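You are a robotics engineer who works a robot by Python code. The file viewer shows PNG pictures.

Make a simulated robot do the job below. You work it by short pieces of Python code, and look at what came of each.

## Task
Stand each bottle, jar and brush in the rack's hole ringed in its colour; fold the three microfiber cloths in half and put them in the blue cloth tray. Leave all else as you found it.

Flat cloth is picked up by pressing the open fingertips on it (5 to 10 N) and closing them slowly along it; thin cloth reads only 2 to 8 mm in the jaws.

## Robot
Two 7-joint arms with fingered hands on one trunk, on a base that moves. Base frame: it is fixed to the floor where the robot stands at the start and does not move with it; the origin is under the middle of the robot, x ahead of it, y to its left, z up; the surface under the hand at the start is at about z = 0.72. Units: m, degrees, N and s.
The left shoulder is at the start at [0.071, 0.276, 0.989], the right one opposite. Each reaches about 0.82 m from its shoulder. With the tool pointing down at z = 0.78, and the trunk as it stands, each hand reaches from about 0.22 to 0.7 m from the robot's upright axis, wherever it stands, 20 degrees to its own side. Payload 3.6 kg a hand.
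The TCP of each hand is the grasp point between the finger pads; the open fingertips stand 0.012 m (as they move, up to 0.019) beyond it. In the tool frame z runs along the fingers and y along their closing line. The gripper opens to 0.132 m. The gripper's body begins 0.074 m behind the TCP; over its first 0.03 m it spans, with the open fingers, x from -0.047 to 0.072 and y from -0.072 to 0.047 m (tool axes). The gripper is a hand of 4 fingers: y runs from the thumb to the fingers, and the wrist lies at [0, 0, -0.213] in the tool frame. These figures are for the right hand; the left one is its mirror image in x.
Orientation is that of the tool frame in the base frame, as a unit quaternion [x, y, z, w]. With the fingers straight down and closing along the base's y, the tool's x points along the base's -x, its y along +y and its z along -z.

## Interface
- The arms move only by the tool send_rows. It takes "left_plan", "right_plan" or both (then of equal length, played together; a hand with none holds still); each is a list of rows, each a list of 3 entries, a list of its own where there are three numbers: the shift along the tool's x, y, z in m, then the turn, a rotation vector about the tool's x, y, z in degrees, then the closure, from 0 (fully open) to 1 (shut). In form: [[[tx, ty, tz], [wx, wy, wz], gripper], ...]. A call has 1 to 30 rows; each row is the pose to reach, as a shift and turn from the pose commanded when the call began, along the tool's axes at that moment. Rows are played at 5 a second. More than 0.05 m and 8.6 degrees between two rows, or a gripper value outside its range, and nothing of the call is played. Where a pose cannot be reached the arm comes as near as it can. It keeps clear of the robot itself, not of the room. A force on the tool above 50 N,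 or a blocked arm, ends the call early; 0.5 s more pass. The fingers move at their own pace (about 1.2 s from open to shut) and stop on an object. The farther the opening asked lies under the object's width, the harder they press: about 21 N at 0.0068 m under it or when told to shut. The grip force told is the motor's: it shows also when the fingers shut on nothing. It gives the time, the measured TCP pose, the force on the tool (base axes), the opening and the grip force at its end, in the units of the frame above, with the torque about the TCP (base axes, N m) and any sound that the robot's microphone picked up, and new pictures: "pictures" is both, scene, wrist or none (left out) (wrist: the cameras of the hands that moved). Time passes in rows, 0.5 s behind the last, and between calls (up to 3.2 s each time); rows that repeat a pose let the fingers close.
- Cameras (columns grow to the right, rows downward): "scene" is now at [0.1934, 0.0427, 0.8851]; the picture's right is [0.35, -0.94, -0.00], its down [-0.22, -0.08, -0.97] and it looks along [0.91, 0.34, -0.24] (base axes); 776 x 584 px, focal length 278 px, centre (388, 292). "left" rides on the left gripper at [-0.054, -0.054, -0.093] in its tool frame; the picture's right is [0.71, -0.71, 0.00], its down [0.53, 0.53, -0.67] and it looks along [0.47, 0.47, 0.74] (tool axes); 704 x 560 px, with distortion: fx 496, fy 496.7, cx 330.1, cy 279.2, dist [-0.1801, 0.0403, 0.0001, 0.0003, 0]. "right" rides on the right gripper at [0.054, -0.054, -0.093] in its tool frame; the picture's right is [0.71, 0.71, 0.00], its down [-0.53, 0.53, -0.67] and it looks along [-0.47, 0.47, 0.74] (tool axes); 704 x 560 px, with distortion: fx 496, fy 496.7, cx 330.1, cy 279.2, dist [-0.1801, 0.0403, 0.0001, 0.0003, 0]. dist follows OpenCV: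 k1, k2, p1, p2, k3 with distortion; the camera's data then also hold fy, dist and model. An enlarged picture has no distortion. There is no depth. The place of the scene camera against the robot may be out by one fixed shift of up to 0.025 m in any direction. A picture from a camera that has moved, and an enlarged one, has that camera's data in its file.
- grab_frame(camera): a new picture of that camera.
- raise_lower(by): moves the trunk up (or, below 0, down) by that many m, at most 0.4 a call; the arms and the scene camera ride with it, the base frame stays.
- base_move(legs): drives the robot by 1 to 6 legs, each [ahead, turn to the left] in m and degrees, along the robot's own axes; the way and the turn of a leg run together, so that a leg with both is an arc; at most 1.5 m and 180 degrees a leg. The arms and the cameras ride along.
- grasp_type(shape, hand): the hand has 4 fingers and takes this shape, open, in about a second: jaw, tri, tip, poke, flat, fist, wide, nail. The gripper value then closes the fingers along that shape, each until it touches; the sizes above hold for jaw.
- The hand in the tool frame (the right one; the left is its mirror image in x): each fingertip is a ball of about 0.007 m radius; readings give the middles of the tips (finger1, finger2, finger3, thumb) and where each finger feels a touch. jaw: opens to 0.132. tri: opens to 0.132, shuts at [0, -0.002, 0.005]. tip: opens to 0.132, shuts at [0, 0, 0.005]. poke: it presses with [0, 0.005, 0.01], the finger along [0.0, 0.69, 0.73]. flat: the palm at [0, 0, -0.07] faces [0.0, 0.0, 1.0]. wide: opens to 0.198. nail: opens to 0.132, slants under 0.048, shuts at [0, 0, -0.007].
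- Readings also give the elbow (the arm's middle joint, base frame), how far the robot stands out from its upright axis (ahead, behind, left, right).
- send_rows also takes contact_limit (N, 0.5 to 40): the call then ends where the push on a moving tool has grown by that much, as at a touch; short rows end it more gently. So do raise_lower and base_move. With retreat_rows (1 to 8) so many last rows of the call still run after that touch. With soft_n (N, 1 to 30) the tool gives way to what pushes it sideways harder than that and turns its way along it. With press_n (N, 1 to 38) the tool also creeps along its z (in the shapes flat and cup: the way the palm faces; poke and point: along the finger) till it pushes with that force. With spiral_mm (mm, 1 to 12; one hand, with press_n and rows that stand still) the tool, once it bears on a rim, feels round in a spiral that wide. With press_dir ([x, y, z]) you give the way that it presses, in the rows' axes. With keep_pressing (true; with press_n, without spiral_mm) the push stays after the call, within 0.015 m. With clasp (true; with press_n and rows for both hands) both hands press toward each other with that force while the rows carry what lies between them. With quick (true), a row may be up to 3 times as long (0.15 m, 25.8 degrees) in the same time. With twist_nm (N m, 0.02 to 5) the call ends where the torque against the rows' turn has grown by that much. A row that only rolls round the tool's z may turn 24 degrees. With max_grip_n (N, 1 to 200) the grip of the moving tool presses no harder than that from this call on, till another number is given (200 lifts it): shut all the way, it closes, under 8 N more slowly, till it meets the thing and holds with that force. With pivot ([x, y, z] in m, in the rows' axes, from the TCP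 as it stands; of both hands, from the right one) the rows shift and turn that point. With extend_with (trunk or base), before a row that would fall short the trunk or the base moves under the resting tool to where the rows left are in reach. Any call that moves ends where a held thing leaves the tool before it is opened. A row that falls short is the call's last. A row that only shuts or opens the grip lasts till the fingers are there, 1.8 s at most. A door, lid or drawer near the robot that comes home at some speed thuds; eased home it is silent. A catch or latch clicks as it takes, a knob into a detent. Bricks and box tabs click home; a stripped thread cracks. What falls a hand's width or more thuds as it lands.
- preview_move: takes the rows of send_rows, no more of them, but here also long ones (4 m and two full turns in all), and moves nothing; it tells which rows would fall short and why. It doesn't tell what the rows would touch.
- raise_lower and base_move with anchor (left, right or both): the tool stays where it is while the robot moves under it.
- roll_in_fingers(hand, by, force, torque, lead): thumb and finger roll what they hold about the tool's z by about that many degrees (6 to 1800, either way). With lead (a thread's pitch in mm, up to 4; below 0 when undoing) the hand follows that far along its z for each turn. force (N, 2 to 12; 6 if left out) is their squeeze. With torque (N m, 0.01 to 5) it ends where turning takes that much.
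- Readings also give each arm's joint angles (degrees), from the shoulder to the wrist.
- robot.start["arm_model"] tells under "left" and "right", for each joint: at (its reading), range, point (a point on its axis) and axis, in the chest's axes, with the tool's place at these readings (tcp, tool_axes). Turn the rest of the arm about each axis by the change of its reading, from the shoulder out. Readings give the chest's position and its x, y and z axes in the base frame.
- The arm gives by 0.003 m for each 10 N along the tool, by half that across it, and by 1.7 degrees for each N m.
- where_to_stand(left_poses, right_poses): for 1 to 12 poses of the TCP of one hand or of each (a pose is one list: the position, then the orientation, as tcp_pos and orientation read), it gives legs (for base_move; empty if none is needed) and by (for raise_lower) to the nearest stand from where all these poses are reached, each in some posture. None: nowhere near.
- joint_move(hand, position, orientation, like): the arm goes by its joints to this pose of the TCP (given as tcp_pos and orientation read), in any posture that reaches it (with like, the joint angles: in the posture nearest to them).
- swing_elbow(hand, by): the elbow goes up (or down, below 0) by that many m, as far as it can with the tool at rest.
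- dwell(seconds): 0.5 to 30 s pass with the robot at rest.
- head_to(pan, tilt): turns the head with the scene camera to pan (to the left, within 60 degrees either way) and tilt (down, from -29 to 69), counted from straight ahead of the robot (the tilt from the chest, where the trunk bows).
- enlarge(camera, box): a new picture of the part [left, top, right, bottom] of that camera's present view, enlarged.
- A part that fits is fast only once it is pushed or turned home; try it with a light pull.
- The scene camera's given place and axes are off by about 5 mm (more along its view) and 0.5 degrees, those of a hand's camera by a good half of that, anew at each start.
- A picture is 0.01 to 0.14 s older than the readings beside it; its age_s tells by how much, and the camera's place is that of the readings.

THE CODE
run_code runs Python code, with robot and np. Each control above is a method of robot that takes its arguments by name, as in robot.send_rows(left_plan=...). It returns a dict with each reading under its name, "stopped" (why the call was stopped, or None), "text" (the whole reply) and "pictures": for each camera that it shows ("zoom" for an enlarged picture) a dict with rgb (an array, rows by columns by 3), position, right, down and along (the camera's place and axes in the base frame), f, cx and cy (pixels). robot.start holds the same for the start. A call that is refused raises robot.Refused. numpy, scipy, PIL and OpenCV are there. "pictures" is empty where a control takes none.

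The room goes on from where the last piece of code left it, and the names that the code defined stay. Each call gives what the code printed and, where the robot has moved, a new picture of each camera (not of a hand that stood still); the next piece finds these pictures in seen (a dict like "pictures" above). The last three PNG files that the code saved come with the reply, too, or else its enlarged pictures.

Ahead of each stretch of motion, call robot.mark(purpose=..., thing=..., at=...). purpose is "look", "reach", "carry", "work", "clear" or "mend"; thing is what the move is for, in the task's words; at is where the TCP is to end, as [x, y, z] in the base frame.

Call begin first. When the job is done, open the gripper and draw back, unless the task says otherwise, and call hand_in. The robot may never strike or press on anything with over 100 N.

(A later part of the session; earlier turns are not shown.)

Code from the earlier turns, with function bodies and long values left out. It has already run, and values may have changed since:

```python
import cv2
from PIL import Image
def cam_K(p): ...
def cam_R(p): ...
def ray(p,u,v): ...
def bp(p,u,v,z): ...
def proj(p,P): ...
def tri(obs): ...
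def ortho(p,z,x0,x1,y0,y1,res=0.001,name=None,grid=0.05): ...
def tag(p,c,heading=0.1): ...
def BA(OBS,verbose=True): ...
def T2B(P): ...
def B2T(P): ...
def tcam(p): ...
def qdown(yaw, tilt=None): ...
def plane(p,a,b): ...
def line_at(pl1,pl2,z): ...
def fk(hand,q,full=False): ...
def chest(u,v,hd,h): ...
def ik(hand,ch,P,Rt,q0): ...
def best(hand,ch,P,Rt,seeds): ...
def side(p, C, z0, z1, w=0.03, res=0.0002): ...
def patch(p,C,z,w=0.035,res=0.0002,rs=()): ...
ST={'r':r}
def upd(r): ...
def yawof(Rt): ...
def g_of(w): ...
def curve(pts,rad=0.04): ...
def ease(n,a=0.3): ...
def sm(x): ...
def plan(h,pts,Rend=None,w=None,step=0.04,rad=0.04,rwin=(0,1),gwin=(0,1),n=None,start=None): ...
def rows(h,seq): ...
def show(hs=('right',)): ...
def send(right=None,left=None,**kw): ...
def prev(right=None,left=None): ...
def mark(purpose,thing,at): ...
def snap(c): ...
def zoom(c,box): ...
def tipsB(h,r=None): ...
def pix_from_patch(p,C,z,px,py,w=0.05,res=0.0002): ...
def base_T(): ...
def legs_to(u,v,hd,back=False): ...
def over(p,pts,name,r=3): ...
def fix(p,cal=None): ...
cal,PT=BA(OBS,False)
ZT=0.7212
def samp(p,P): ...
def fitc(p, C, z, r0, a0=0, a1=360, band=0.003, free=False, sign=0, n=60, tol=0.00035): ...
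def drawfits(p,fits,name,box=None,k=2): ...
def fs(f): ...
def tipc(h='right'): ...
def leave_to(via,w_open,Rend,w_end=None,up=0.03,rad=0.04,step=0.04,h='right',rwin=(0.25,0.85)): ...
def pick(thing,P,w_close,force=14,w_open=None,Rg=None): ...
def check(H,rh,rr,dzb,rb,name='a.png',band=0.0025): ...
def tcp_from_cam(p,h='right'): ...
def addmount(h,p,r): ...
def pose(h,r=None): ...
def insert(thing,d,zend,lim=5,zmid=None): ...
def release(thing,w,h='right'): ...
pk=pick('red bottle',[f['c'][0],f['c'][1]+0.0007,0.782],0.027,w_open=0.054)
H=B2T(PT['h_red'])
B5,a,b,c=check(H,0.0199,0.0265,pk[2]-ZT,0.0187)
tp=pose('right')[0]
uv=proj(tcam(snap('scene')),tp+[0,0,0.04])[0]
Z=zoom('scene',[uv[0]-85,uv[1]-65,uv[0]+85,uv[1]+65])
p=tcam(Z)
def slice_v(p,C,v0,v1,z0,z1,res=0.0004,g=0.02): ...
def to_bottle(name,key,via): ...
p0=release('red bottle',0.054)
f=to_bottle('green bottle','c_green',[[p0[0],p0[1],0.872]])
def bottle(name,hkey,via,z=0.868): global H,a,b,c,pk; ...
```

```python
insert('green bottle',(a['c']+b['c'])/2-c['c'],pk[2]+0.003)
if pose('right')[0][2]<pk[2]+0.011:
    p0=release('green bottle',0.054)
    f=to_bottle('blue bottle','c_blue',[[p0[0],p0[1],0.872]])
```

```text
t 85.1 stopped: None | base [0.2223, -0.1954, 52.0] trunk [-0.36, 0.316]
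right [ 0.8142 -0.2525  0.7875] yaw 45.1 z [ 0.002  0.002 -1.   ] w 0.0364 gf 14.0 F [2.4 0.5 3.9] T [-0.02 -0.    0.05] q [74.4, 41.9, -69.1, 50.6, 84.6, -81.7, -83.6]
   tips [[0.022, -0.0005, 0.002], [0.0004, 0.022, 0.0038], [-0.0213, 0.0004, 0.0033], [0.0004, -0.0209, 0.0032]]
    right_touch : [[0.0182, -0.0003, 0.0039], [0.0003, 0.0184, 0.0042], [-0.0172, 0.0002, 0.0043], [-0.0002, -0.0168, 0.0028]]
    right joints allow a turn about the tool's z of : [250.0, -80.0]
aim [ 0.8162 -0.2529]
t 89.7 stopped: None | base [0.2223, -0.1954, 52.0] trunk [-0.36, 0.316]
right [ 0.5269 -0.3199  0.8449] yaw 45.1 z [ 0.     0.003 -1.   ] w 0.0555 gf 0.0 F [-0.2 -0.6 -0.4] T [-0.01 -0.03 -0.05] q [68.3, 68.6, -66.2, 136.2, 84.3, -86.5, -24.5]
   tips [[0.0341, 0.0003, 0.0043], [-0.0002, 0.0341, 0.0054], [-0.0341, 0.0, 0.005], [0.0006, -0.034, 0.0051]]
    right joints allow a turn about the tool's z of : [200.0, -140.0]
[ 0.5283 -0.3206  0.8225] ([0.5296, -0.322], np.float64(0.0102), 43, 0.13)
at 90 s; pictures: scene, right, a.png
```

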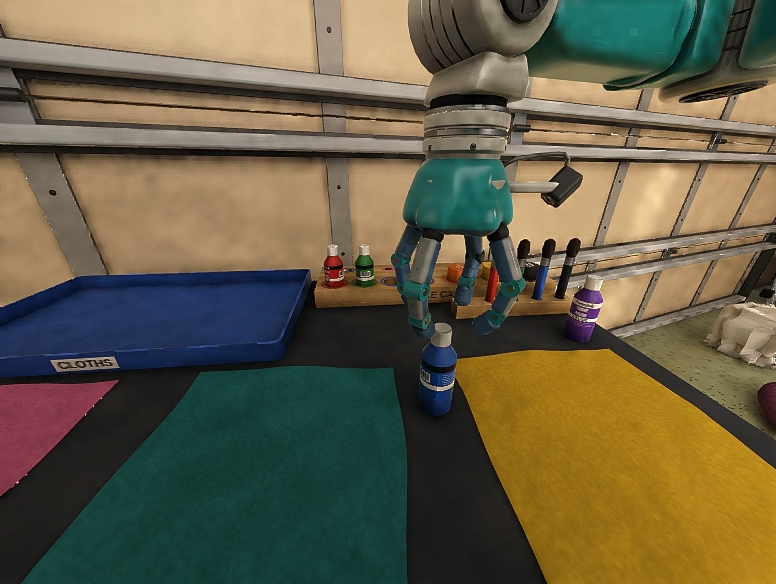

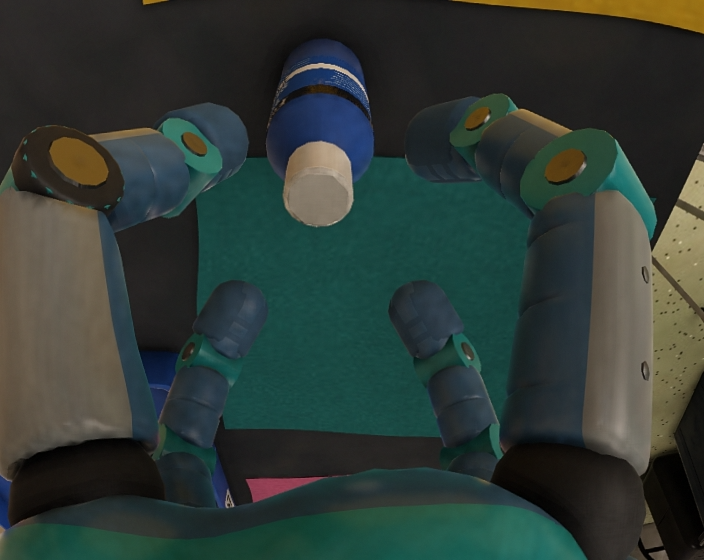

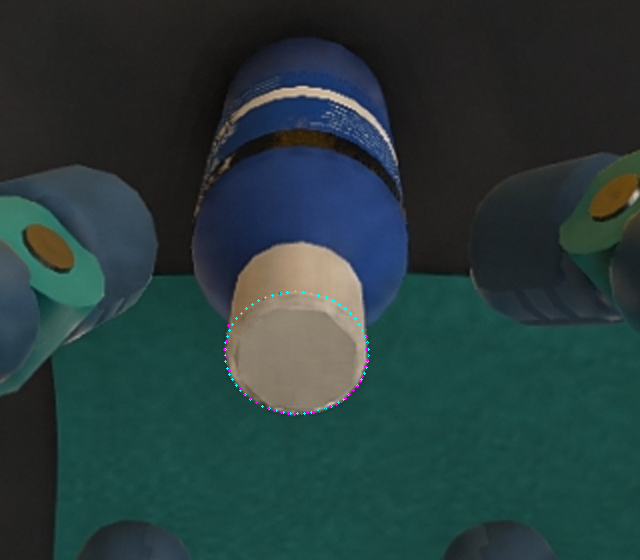

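```python
bottle('blue bottle','h_blue',[])
```

```text
t 92.6 stopped: None | base [0.2223, -0.1954, 52.0] trunk [-0.36, 0.316]
right [ 0.5296 -0.3231  0.7825] yaw 44.7 z [ 0.001  0.003 -1.   ] w 0.032 gf 9.9 F [0.  0.3 0.2] T [-0.01  0.02  0.01] q [61.2, 65.9, -71.2, 132.8, 73.5, -82.3, -25.8]
   tips [[0.02, 0.0005, 0.0038], [0.0002, 0.0229, 0.0044], [-0.024, -0.0011, 0.0048], [0.0, -0.0208, 0.005]]
    right_touch : [[0.0156, 0.0015, 0.0044], [-0.0004, 0.0191, 0.0048], [-0.0208, 0.0014, 0.0046], [-0.0006, -0.016, 0.005]]
    right joints allow a turn about the tool's z of : [210.0, -150.0]
t 94.8 stopped: stopped in row 9 (right hand): the held thing left the tool; the commanded pose is now the measured one | base [0.2223, -0.1954, 52.0] trunk [-0.36, 0.316]
right [ 0.6798 -0.3136  0.8641] yaw 45.2 z [-0.01  -0.007 -1.   ] w 0.0271 gf 0.2 F [-0.6 -0.1  0.3] T [-0.01  0.01  0.01] q [70.4, 67.6, -64.3, 104.1, 89.1, -88.1, -55.3]
   tips [[0.0192, 0.0003, 0.0041], [-0.0003, 0.0193, 0.005], [-0.0203, 0.0005, 0.0055], [0.0003, -0.0202, 0.0046]]
    right joints allow a turn about the tool's z of : [220.0, -110.0]
    heard : thud
    stopped in row 9 (right hand) : the held thing left the tool; the commanded pose is now the measured one
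tcp [ 0.6798 -0.3136  0.8641] tips centre [ 0.6805 -0.3135  0.864 ] hole est [ 0.8158 -0.3107  0.7546]
hole ([0.8173, -0.3093], 0.0199, 38, 0.1) 
ring ([0.8176, -0.3096], 0.0265, 33, 0.09) 
bottom ([0.6794, -0.312], 0.0187, 16, 0.16)
at 95 s; pictures: scene, right, a.png
```

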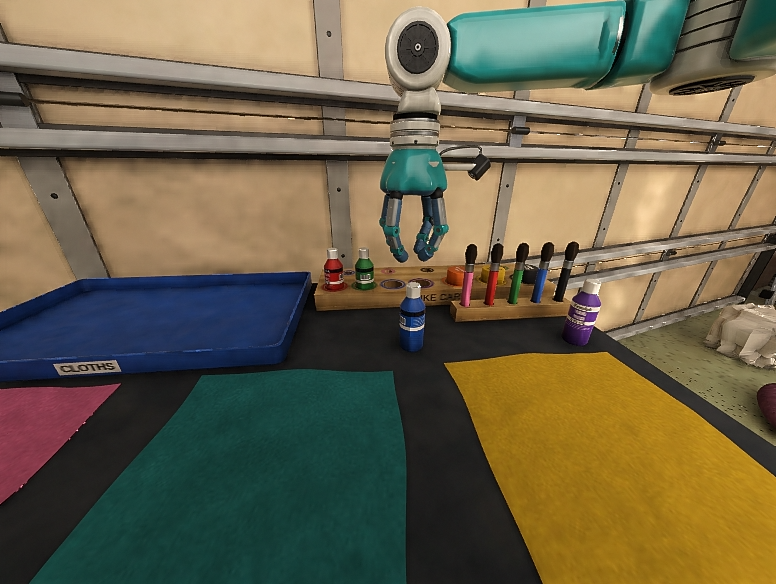

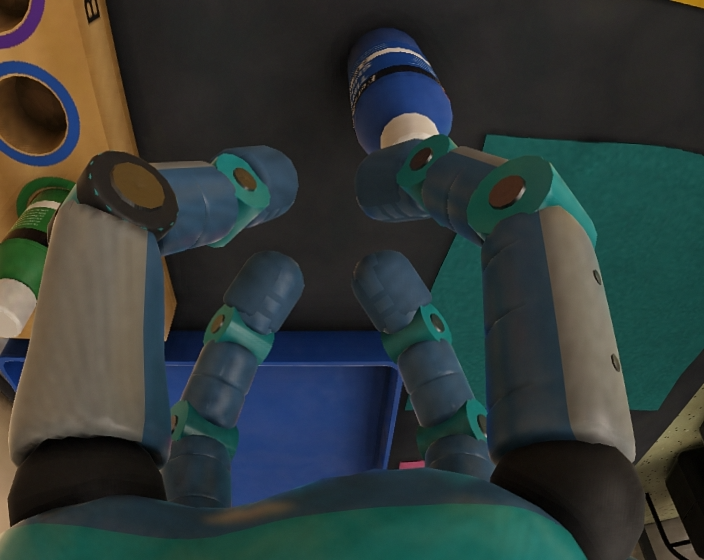

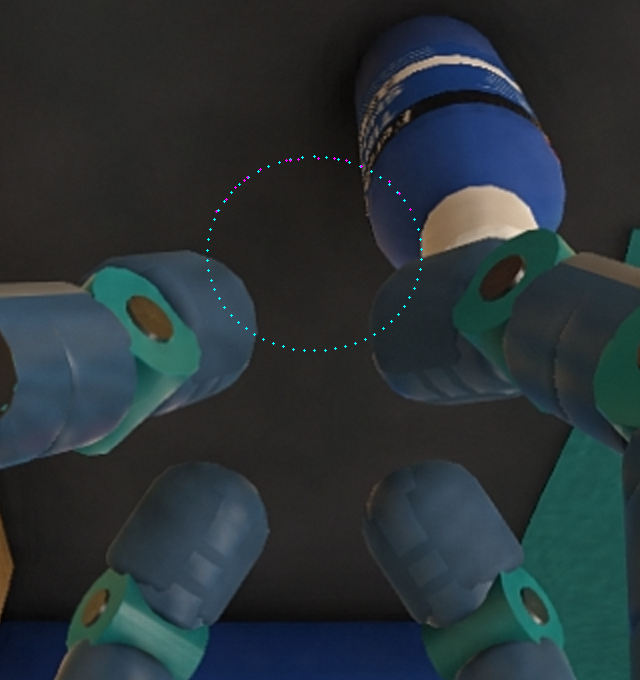

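```python
Rr=snap('right'); p=tcam(Rr)
g0=bp(p,385,60,ZT); print(g0)
fb=fitc(p,bp(p,386,58,ZT),ZT,0.0183,200,340,band=0.005); print(fs(fb))
Z=zoom('scene',[370,270,460,360]); ps=tcam(Z)
drawfits(p,[fb],'a.png',[270,0,520,220])
C=fb['c']; Image.fromarray(side(ps,C,0.71,0.84)).save('b.png')
```

```text
[ 0.65106039 -0.31896444  0.7212    ]
([0.651, -0.3161], 0.0183, 58, 0.12)
at 95 s; pictures: a.png, b.png
```

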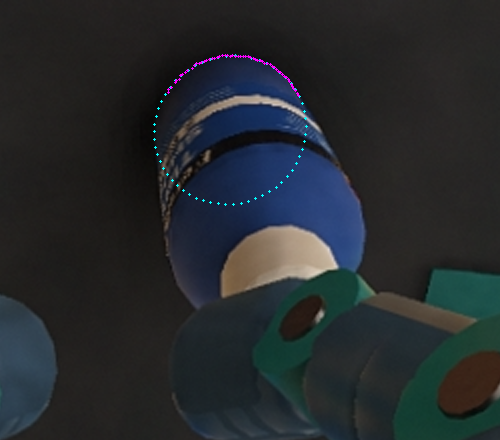

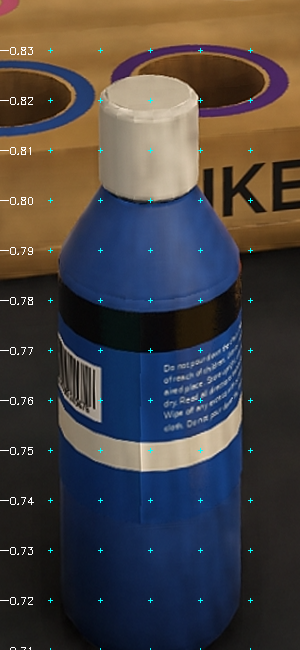

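```python
P=[C[0],C[1],0.780]
mark('mend','blue bottle',P)
seq=plan('right',[[C[0],C[1],0.845],P],qdown(45),w=0.056,rad=0.015,step=0.014,gwin=(0,0.3),rwin=(0,0.4))
seq+= [(seq[-1][0],seq[-1][1],1.0)]*2
send(seq,max_grip_n=16); show(); pk=pose('right')[0]
```

```text
t 98.6 stopped: None | base [0.2223, -0.1954, 52.0] trunk [-0.36, 0.316]
right [ 0.6515 -0.3165  0.7785] yaw 45.1 z [ 0.003 -0.002 -1.   ] w 0.0305 gf 11.2 F [ 0.3 -1.  -0.1] T [-0.02 -0.05 -0.01] q [61.7, 64.9, -68.0, 108.2, 79.2, -80.0, -50.1]
   tips [[0.0208, -0.0005, 0.005], [-0.0004, 0.0228, 0.0048], [-0.0217, 0.0005, 0.0052], [0.0009, -0.0211, 0.0051]]
    left_mean force : [0.11, -0.19, 0.16]
    right_mean force : [0.1, 0.15, 0.59]
    right_touch : [[0.0166, 0.0015, 0.0048], [-0.0012, 0.0191, 0.0051], [-0.0182, -0.0003, 0.0054], [0.0012, -0.0172, 0.0046]]
    right joints allow a turn about the tool's z of : [220.0, -120.0]
at 99 s; pictures: scene, right
```

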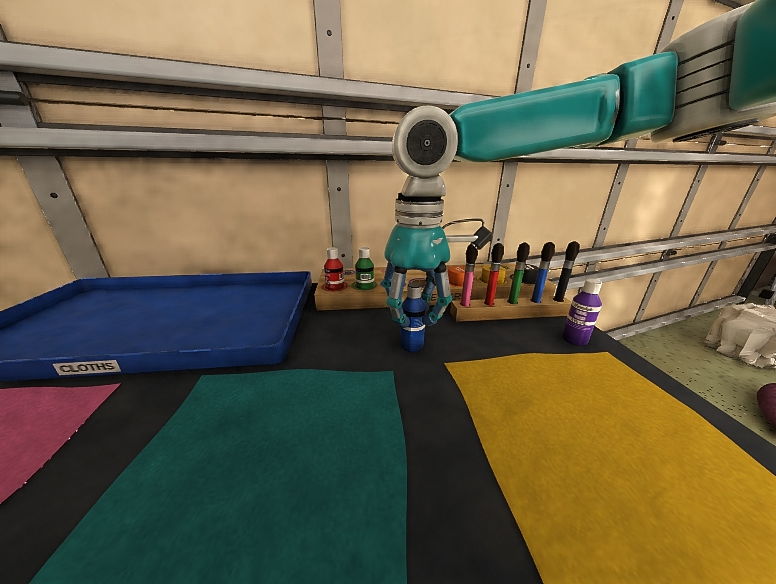

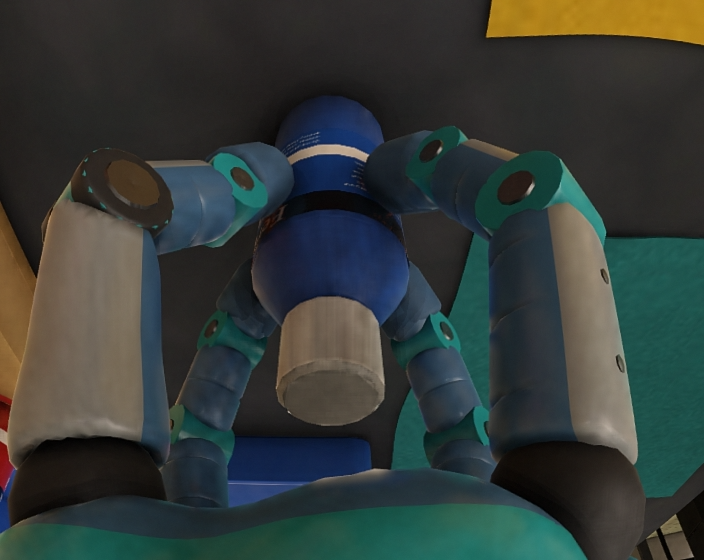

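```python
Ga=snap('right')
mark('carry','blue bottle',[0.8158,-0.3107,0.788])
seq=plan('right',[[pk[0],pk[1],pk[2]+0.02]],qdown(45),step=0.008)
send(seq); show()
Gb=snap('right')
Image.fromarray(np.hstack([Ga['rgb'][60:460,180:480],Gb['rgb'][60:460,180:480]])).resize((1200,800)).save('a.png')
```

```text
t 99.9 stopped: None | base [0.2223, -0.1954, 52.0] trunk [-0.36, 0.316]
right [ 0.6518 -0.3177  0.8001] yaw 45.1 z [ 0.002 -0.003 -1.   ] w 0.0301 gf 16.7 F [-0.1  0.8 -0.9] T [-0.02  0.02  0.01] q [63.2, 66.3, -66.7, 109.4, 81.3, -81.8, -50.1]
   tips [[0.0208, -0.0005, 0.005], [-0.0004, 0.0228, 0.0048], [-0.0217, 0.0005, 0.0052], [0.0009, -0.0199, 0.004]]
    right_touch : [[0.0168, 0.0003, 0.0053], [-0.0008, 0.0193, 0.0057], [-0.0181, -0.0005, 0.0049], [0.001, -0.0168, 0.0049]]
    right joints allow a turn about the tool's z of : [220.0, -120.0]
at 100 s; pictures: scene, right, a.png
```

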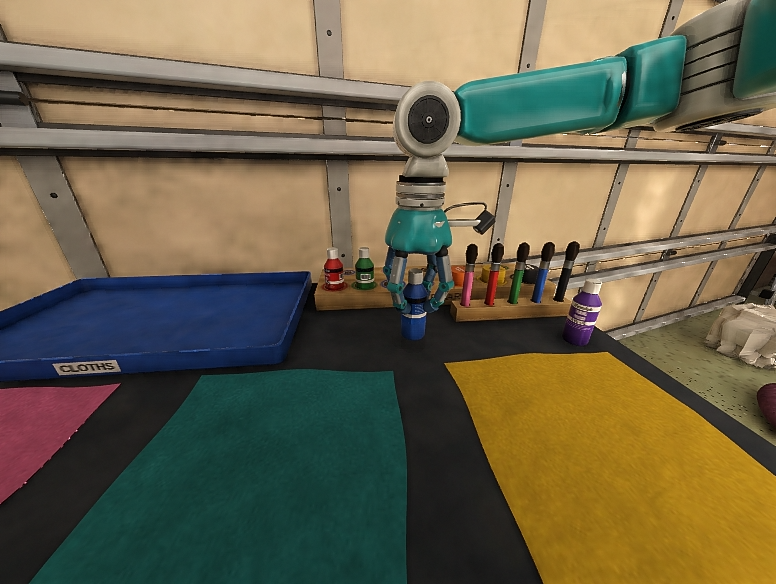

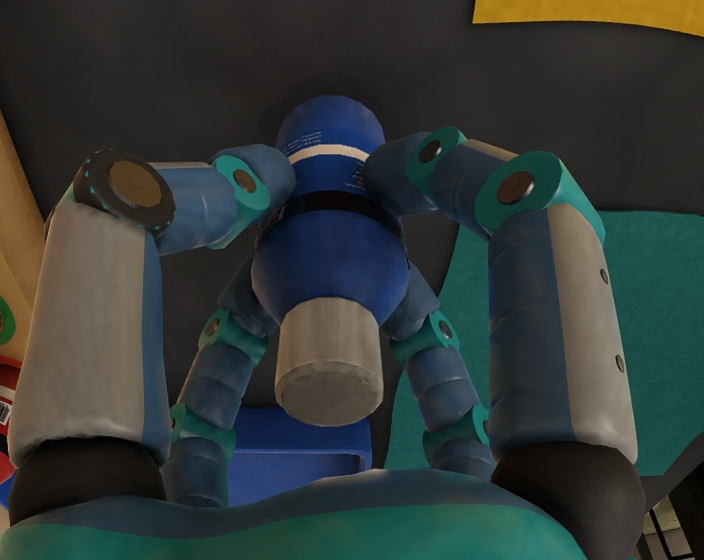

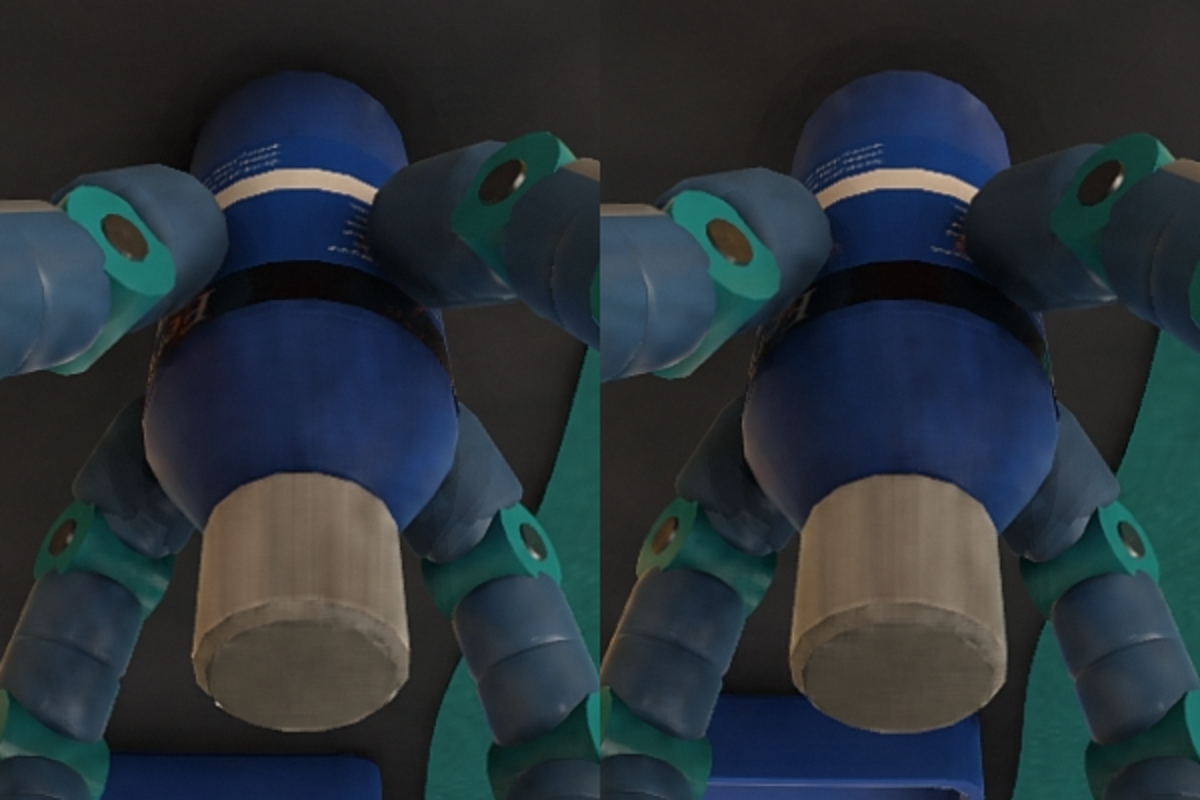

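```python
H=B2T(PT['h_blue'])+[0.0005,0,0]
seq=plan('right',[[pk[0],pk[1],0.862],[H[0],H[1],0.862],[H[0],H[1],0.826]],qdown(45),rad=0.03,step=0.03)
send(seq); show()
_,a,b,c=check(H,0.0199,0.0265,0.7795-ZT,0.0187)
```

```text
t 102.3 stopped: None | base [0.2223, -0.1954, 52.0] trunk [-0.36, 0.316]
right [ 0.8136 -0.3105  0.8252] yaw 44.6 z [-0.006  0.007 -1.   ] w 0.0302 gf 15.9 F [ 0.8 -0.2 -0.6] T [-0.   -0.01  0.  ] q [72.6, 54.1, -65.7, 63.7, 86.4, -85.7, -82.3]
   tips [[0.0208, -0.0003, 0.0046], [0.0, 0.0217, 0.0051], [-0.0217, 0.0005, 0.0052], [0.0009, -0.0199, 0.004]]
    right_touch : [[0.0174, 0.0015, 0.0045], [-0.002, 0.0191, 0.0049], [-0.0179, -0.0012, 0.0049], [0.0005, -0.0169, 0.0049]]
    right joints allow a turn about the tool's z of : [250.0, -90.0]
tcp [ 0.8136 -0.3105  0.8252] tips centre [ 0.8133 -0.3095  0.8252] hole est [ 0.8158 -0.3104  0.7546]
hole ([0.8161, -0.3095], 0.0199, 60, 0.11) 
ring ([0.8163, -0.3097], 0.0265, 60, 0.12) 
bottom ([0.812, -0.3105], 0.0187, 57, 0.13)
at 102 s; pictures: scene, right, a.png
```

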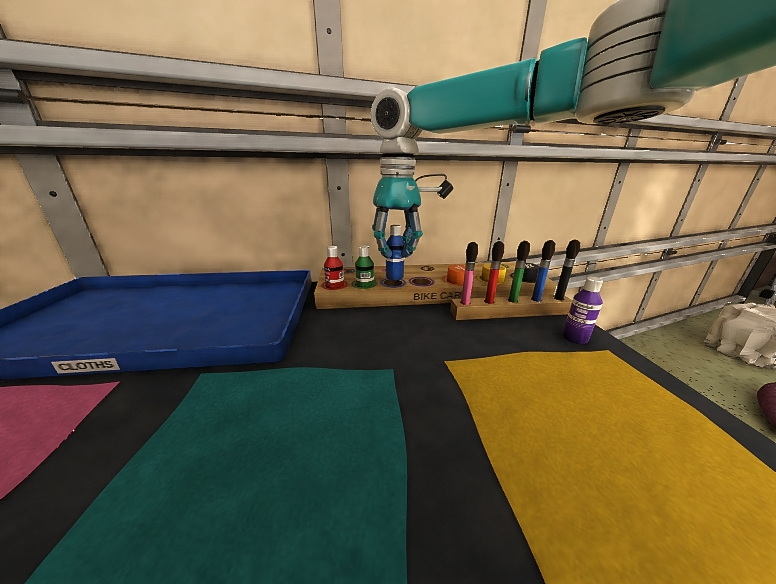

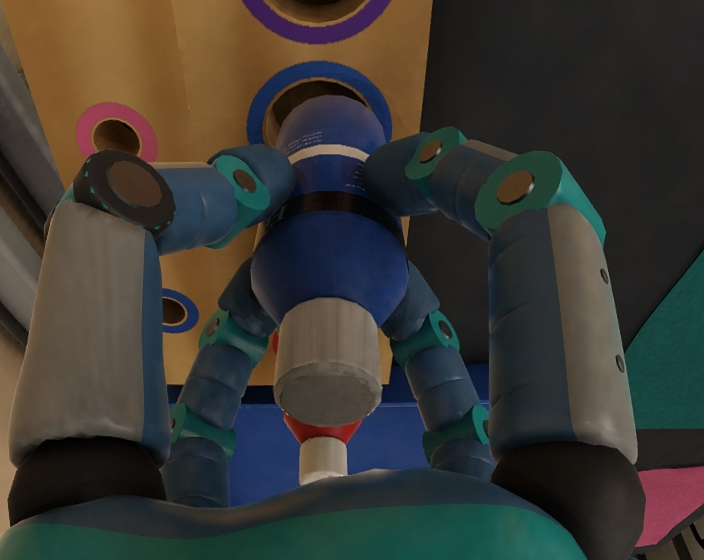

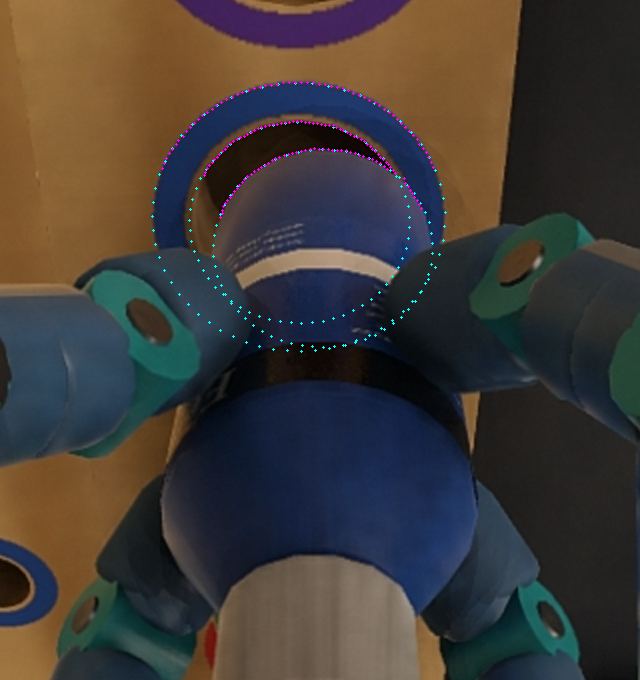

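```python
def insert(thing,d,zend,lim=5,dzb=0.058,yaw=45,dmid=0.005):
    p0,R0=pose('right'); zt=R0.apply([0,0,1]); T=[p0[0]+d[0]+zt[0]*dzb,p0[1]+d[1]+zt[1]*dzb]
    mark('carry',thing,T+[zend])
    seq=plan('right',[T+[p0[2]-dmid],T+[zend]],qdown(yaw),step=0.006,rad=0.002,rwin=(0,0.15))
    send(seq,contact_limit=lim); show(); print('aim',np.round(T,4))
insert('blue bottle',(a['c']+b['c'])/2-c['c'],0.7795+0.003)
if pose('right')[0][2]<0.7795+0.011:
    p0=release('blue bottle',0.054)
    f=to_bottle('purple bottle','c_purple',[[p0[0],p0[1],0.895]])
```

```text
t 104.9 stopped: stopped in row 10 (right hand): the force on the tool changed by as much as was asked; the commanded pose now lies on the row's line, as far along as the tool got | base [0.2223, -0.1954, 52.0] trunk [-0.36, 0.316]
right [ 0.8192 -0.3086  0.7868] yaw 45.1 z [ 0.002 -0.002 -1.   ] w 0.0304 gf 15.8 F [-1.3 -0.2  0.7] T [-0.01  0.06  0.01] q [70.9, 50.7, -68.2, 58.9, 85.4, -81.4, -84.6]
   tips [[0.0209, -0.0004, 0.0049], [-0.0006, 0.0228, 0.0049], [-0.0217, 0.0005, 0.0052], [0.0009, -0.0199, 0.004]]
    right_touch : [[0.0173, 0.0006, 0.0052], [-0.0005, 0.0192, 0.005], [-0.0175, -0.0007, 0.0055], [0.001, -0.0152, 0.0046]]
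    right joints allow a turn about the tool's z of : [260.0, -80.0]
    stopped in row 10 (right hand) : the force on the tool changed by as much as was asked; the commanded pose now lies on the row's line, as far along as the tool got
aim [ 0.8175 -0.3092]
t 109.5 stopped: None | base [0.2223, -0.1955, 52.0] trunk [-0.36, 0.316]
right [ 0.6378 -0.579   0.8459] yaw 45.1 z [ 0.001 -0.003 -1.   ] w 0.0553 gf 0.1 F [-0.2  0.2 -0.3] T [-0.02 -0.03  0.  ] q [45.5, 114.5, -66.0, 121.1, 99.6, -60.3, -86.5]
   tips [[0.0342, 0.0003, 0.005], [0.0, 0.0354, 0.0046], [-0.0344, -0.0002, 0.0059], [-0.0005, -0.0341, 0.0048]]
    right joints allow a turn about the tool's z of : [260.0, -80.0]
[ 0.6384 -0.5796  0.8216] ([0.6397, -0.5805], np.float64(0.01), 40, 0.11)
at 109 s; pictures: scene, right, a.png
```

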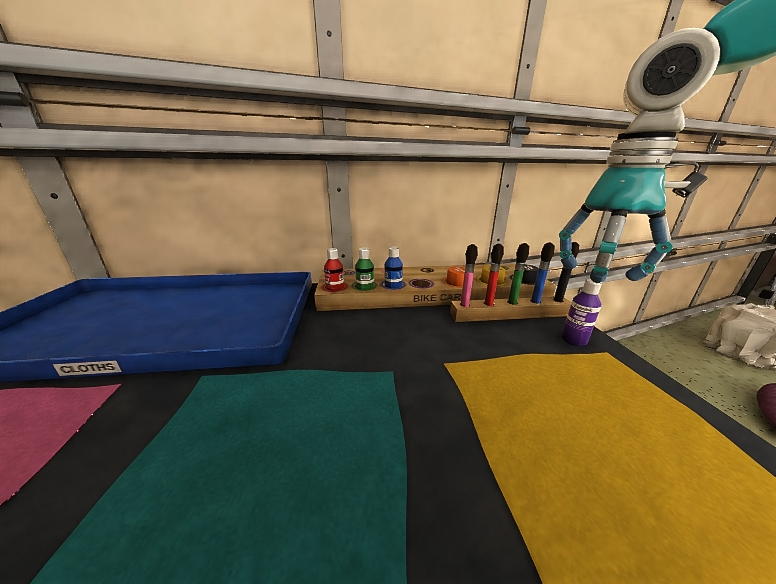

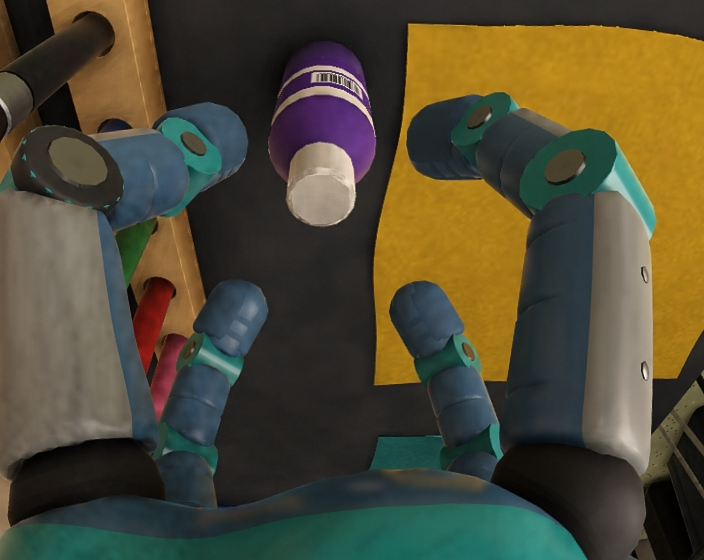

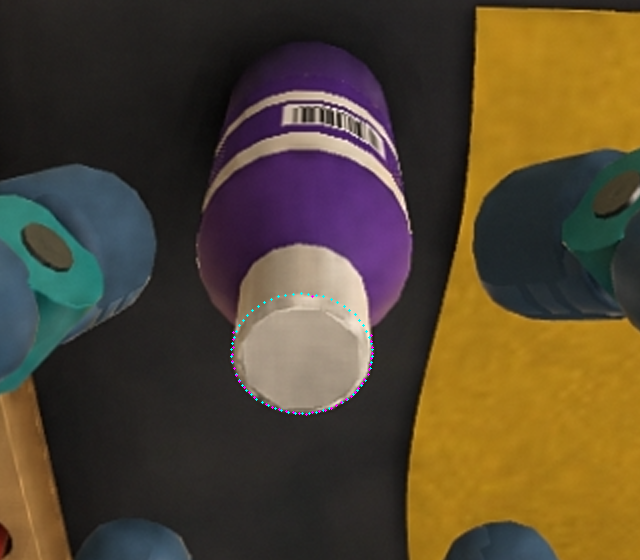

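```python
def pick(thing,P,force=16,w_open=None,Rg=None,hold=4):
    mark('reach',thing,P)
    seq=plan('right',[P],Rg or qdown(45),w=w_open,step=0.015,rwin=(0,0.4))
    seq+=[(seq[-1][0],seq[-1][1],1.0)]*hold
    send(seq,max_grip_n=force); show()
    return pose('right')[0]
pk=pick('purple bottle',[f['c'][0],f['c'][1]+0.0007,0.780],w_open=0.054)
H=B2T(PT['h_purple'])+[0.0008,0,0]
r=ST['r']
if r['right_gripper_force']>12 and 0.028<r['right_grip_width']<0.038:
    mark('carry','purple bottle',[H[0],H[1],0.787])
    seq=plan('right',[[pk[0],pk[1],0.87],[0.645,-0.36,0.892],[H[0],H[1],0.888],[H[0],H[1],0.826]],qdown(45),rad=[0.05,0.08,0.035],step=0.032)
    t=prev(seq)
    if t.startswith('every'): send(seq); show()
    _,a,b,c=check(H,0.0199,0.0265,0.780-ZT,0.0187)
```

```text
t 112.9 stopped: None | base [0.2223, -0.1954, 52.0] trunk [-0.36, 0.316]
right [ 0.641  -0.5792  0.7791] yaw 45.0 z [ 0.002  0.005 -1.   ] w 0.0309 gf 11.2 F [-0.4 -0.2  0. ] T [-0.01 -0.03  0.03] q [40.2, 107.0, -69.5, 117.6, 91.5, -53.2, -83.1]
   tips [[0.0216, -0.0002, 0.0054], [0.0002, 0.0237, 0.005], [-0.0216, -0.0001, 0.0053], [-0.001, -0.0204, 0.0037]]
    left_mean force : [-0.2, -0.16, 0.03]
    right_mean force : [0.1, 0.24, 0.01]
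    right_touch : [[0.0171, -0.0005, 0.0053], [-0.0006, 0.0185, 0.0051], [-0.0174, -0.0001, 0.0049], [0.0005, -0.0161, 0.0045]]
    right joints allow a turn about the tool's z of : [250.0, -90.0]
at 113 s; pictures: scene, right
```

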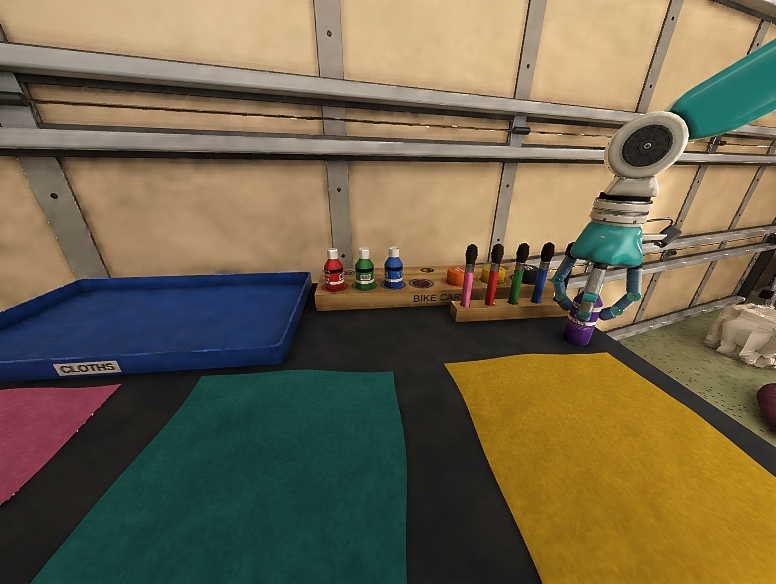

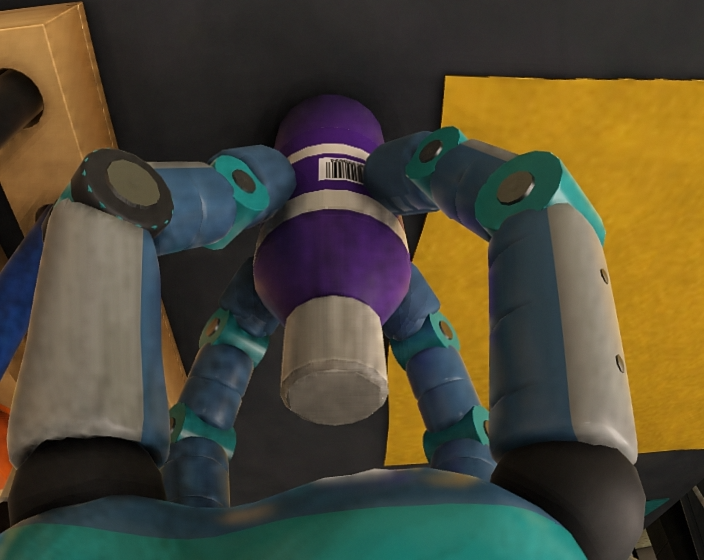

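```python
mark('carry','purple bottle',[H[0],H[1],0.787])
seq=plan('right',[[pk[0],pk[1],0.87],[0.645,-0.36,0.892],[H[0],H[1],0.888],[H[0],H[1],0.826]],qdown(45),rad=[0.05,0.08,0.035],step=0.03)
t=prev(seq); print(len(seq))
if t.startswith('every'): send(seq); show()
_,a,b,c=check(H,0.0199,0.0265,0.780-ZT,0.0187)
```

```text
every row is in reach
right fingertips at the last pose, as now bent (base frame): [[0.887, -0.037, 0.822], [0.874, -0.009, 0.822], [0.903, 0.002, 0.822], [0.914, -0.025, 0.823]]
20
t 117.7 stopped: None | base [0.2223, -0.1954, 52.0] trunk [-0.36, 0.316]
right [ 0.8159 -0.3681  0.8249] yaw 44.9 z [ 0.  0. -1.] w 0.0309 gf 16.0 F [-0.2 -0.4 -1.4] T [ 0.02 -0.03 -0.02] q [69.1, 62.2, -65.1, 69.6, 87.7, -84.5, -85.0]
   tips [[0.0216, -0.0002, 0.0054], [-0.0002, 0.0219, 0.0048], [-0.0216, -0.0001, 0.0053], [-0.001, -0.0204, 0.0037]]
    right_touch : [[0.0173, -0.0001, 0.0058], [0.0003, 0.0187, 0.0053], [-0.0186, 0.0, 0.0052], [0.0001, -0.0164, 0.0037]]
    right joints allow a turn about the tool's z of : [250.0, -80.0]
tcp [ 0.8159 -0.3681  0.8249] tips centre [ 0.8154 -0.3676  0.8249] hole est [ 0.8158 -0.3681  0.7546]
hole ([0.8165, -0.3684], 0.0199, 59, 0.16) 
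ring ([0.8166, -0.3687], 0.0265, 60, 0.14) 
bottom ([0.8151, -0.3686], 0.0187, 51, 0.11)
at 118 s; pictures: scene, right, a.png
```

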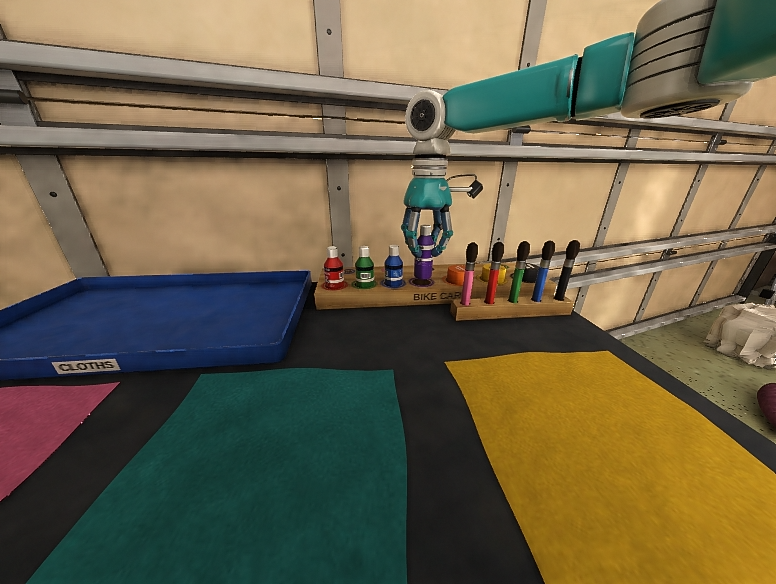

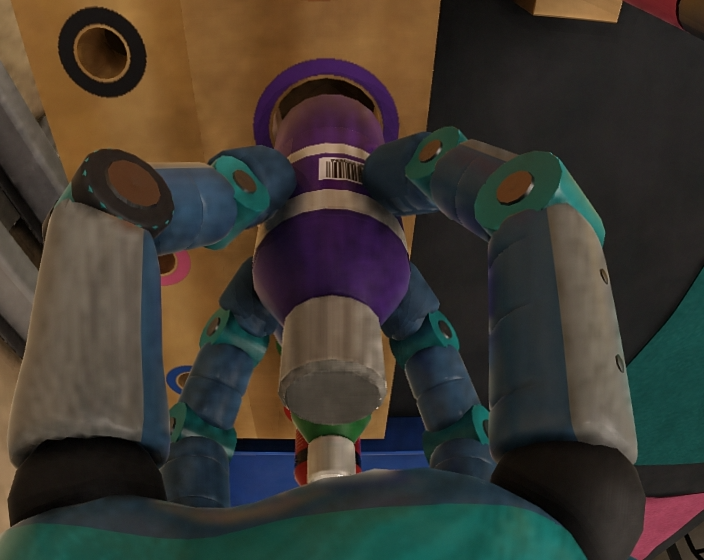

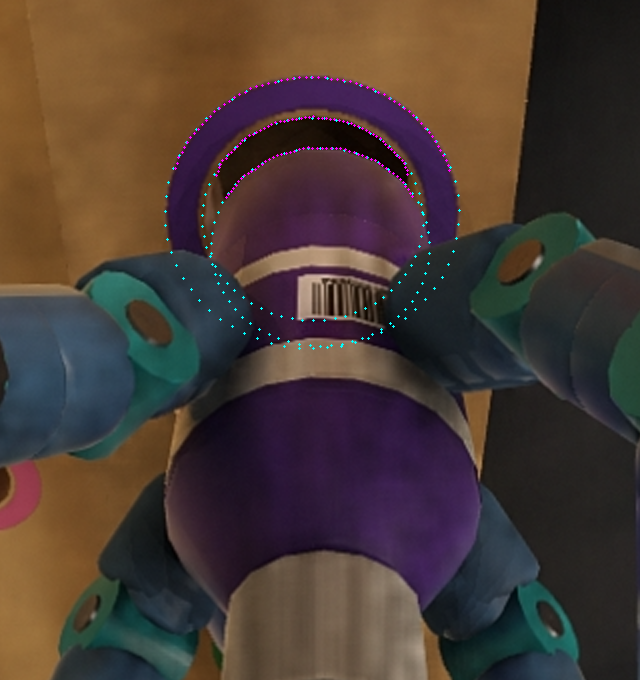

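```python
insert('purple bottle',(a['c']+b['c'])/2-c['c'],0.780+0.003)
BT={'pink':[0.7290,-0.4285],'red':[0.7285,-0.4735],'green':[0.7285,-0.5185],'blue':[0.7285,-0.5635],'black':[0.7288,-0.6085]}
def to_brush(col,via):
    B=np.array(BT[col]+[0.857])
    mark('reach',col+' brush',[B[0],B[1],0.878])
    seq=plan('right',via+[[B[0],B[1],via[-1][2]],[B[0],B[1],0.878]],qdown(45),w=0.038,rad=0.025)
    t=robot.preview_move(right_plan=rows('right',seq))['text']
    if not t.startswith('every'): print(t); return None
    send(seq); show()
    p=tcam(snap('right')); print(B)
    Image.fromarray(np.hstack([patch(p,B,0.843,w=0.03,res=0.00012,rs=[0.0098]),side(p,B,0.74,0.865,w=0.03,res=0.00025)[:499]])).save('a.png')
    return p
if pose('right')[0][2]<0.780+0.011:
    p0=release('purple bottle',0.054)
    p=to_brush('pink',[[p0[0],p0[1],0.90]])
```

```text
t 120.5 stopped: stopped in row 9 (right hand): the force on the tool changed by as much as was asked; the commanded pose now lies on the row's line, as far along as the tool got | base [0.2223, -0.1954, 52.0] trunk [-0.359, 0.316]
right [ 0.8166 -0.3672  0.7864] yaw 44.8 z [ 0.001 -0.    -1.   ] w 0.0311 gf 16.0 F [-0.7 -1.2  2.2] T [-0.01 -0.03  0.01] q [66.0, 59.4, -65.6, 66.5, 85.9, -80.9, -86.2]
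   tips [[0.0207, 0.0004, 0.0045], [-0.0002, 0.0219, 0.0048], [-0.0216, -0.0001, 0.0053], [-0.001, -0.0204, 0.0037]]
    right_touch : [[0.0172, -0.0004, 0.0034], [-0.0003, 0.0187, 0.0043], [-0.0182, 0.0003, 0.005], [0.0001, -0.0164, 0.0035]]
    right joints allow a turn about the tool's z of : [260.0, -80.0]
    stopped in row 9 (right hand) : the force on the tool changed by as much as was asked; the commanded pose now lies on the row's line, as far along as the tool got
aim [ 0.8173 -0.3681]
t 123.6 stopped: None | base [0.2223, -0.1954, 52.0] trunk [-0.359, 0.316]
right [ 0.7294 -0.4279  0.8772] yaw 44.8 z [ 0. -0. -1.] w 0.0378 gf 0.0 F [0.6 0.3 0.4] T [-0.    0.02 -0.01] q [63.9, 83.2, -60.4, 100.7, 93.6, -85.3, -73.9]
   tips [[0.0249, 0.0001, 0.0049], [-0.0005, 0.0252, 0.0048], [-0.0253, 0.0, 0.005], [0.0005, -0.0258, 0.0055]]
    right joints allow a turn about the tool's z of : [240.0, -90.0]
[ 0.729  -0.4285  0.857 ]
Traceback (most recent call last):
  File "code46", line 16, in <module>
    p=to_brush('pink',[[p0[0],p0[1],0.90]])
  File "code46", line 12, in to_brush
    Image.fromarray(np.hstack([patch(p,B,0.843,w=0.03,res=0.00012,rs=[0.0098]),side(p,B,0.74,0.865,w=0.03,res=0.00025)[:499]])).save('a.png')
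                    ~~~~~~~~~^^^^^^^^^^^^^^^^^^^^^^^^^^^^^^^^^^^^^^^^^^^^^^^^^^^^^^^^^^^^^^^^^^^^^^^^^^^^^^^^^^^^^^^^^^^^^^^^^
ValueError: all the input array dimensions except for the concatenation axis must match exactly, but along dimension 0, the array at index 0 has size 498 and the array at index 1 has size 499
at 124 s; pictures: scene, right
```

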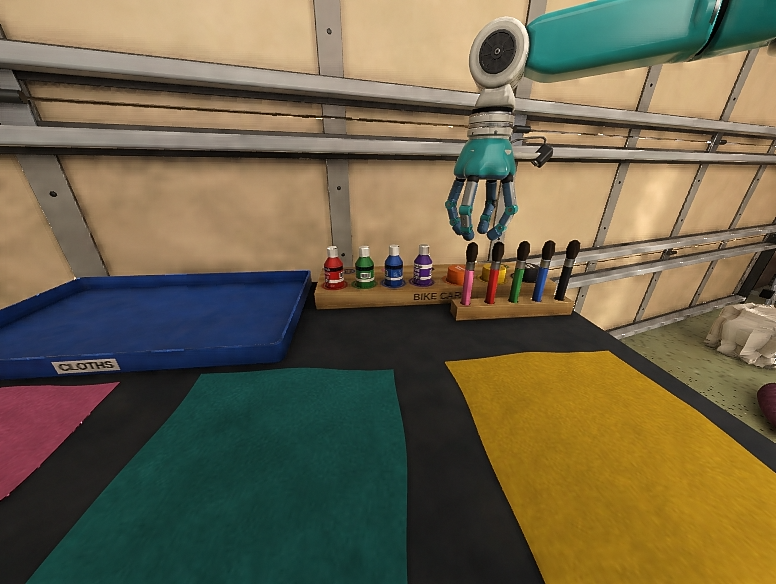

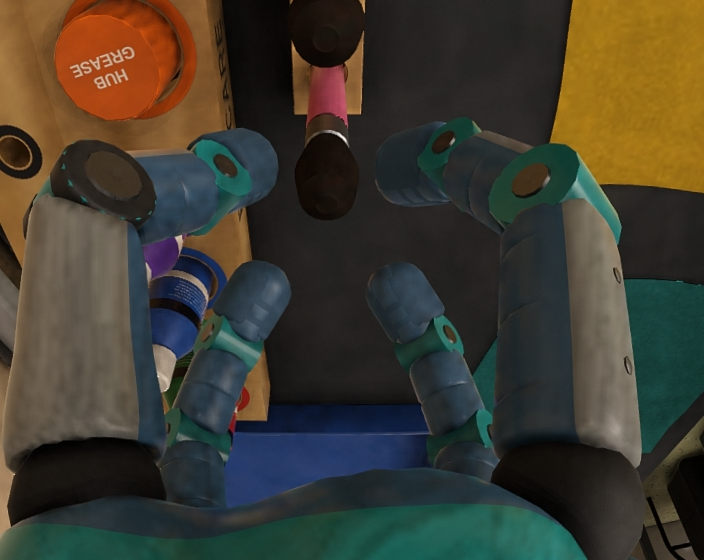

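```python
def brushview(B,z0=0.735,z1=0.875):
    p=tcam(snap('right')); uv=proj(tcam(snap('scene')),[B[0],B[1],(z0+z1)/2+0.01])[0]
    ps=tcam(zoom('scene',[uv[0]-66,uv[1]-50,uv[0]+66,uv[1]+50]))
    Image.fromarray(np.hstack([side(p,B,z0,z1,w=0.03,res=0.0002),side(ps,B,z0,z1,w=0.03,res=0.0002)])).save('a.png'); return p,ps
p,ps=brushview(BT['pink'])
fr=fitc(p,np.array(BT['pink']),0.826,0.0075,200,340,band=0.003,sign=1); print(fs(fr))
fr=fitc(p,np.array(BT['pink']),0.8125,0.0075,200,340,band=0.003); print(fs(fr))
```

```text
([0.7297, -0.4292], 0.0075, 60, 0.17)
([0.7297, -0.4306], 0.0075, 44, 0.15)
at 124 s; pictures: a.png
```

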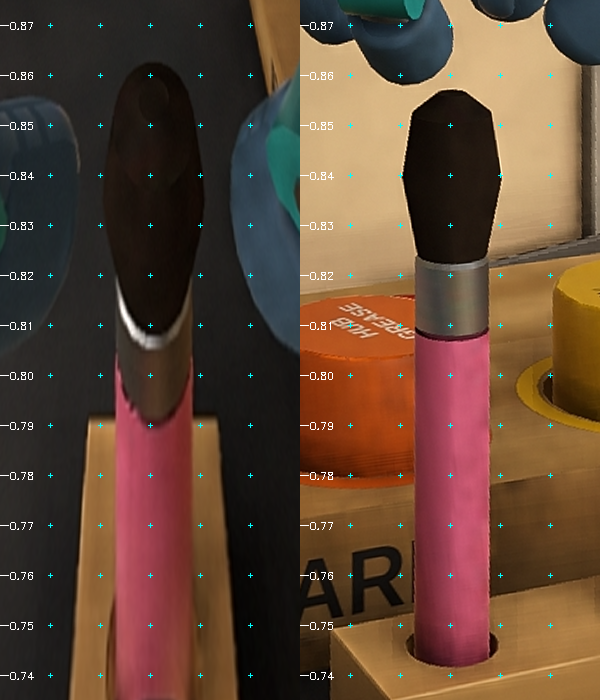

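```python
pk=pick('pink brush',[0.7297,-0.429,0.804],force=12,hold=3)
```

```text
t 127.3 stopped: None | base [0.2223, -0.1954, 52.0] trunk [-0.359, 0.316]
right [ 0.7291 -0.43    0.8054] yaw 45.3 z [-0.002 -0.001 -1.   ] w 0.0102 gf 12.3 F [ 0.7  0.2 -0.3] T [-0.01  0.04 -0.01] q [57.1, 79.3, -62.9, 98.9, 87.8, -77.7, -74.2]
   tips [[0.0131, 0.0, 0.0049], [-0.0002, 0.0129, 0.0053], [-0.009, 0.0008, 0.0055], [0.0001, -0.0087, 0.0041]]
    left_mean force : [0.03, 0.25, 0.11]
    right_mean force : [0.09, -0.1, -0.1]
    right_touch : [[0.0094, 0.0007, 0.004], [0.0015, 0.0094, 0.0053], [-0.0048, 0.0007, 0.0054], [0.0015, -0.0046, 0.0046]]
    right joints allow a turn about the tool's z of : [240.0, -90.0]
at 127 s; pictures: scene, right
```

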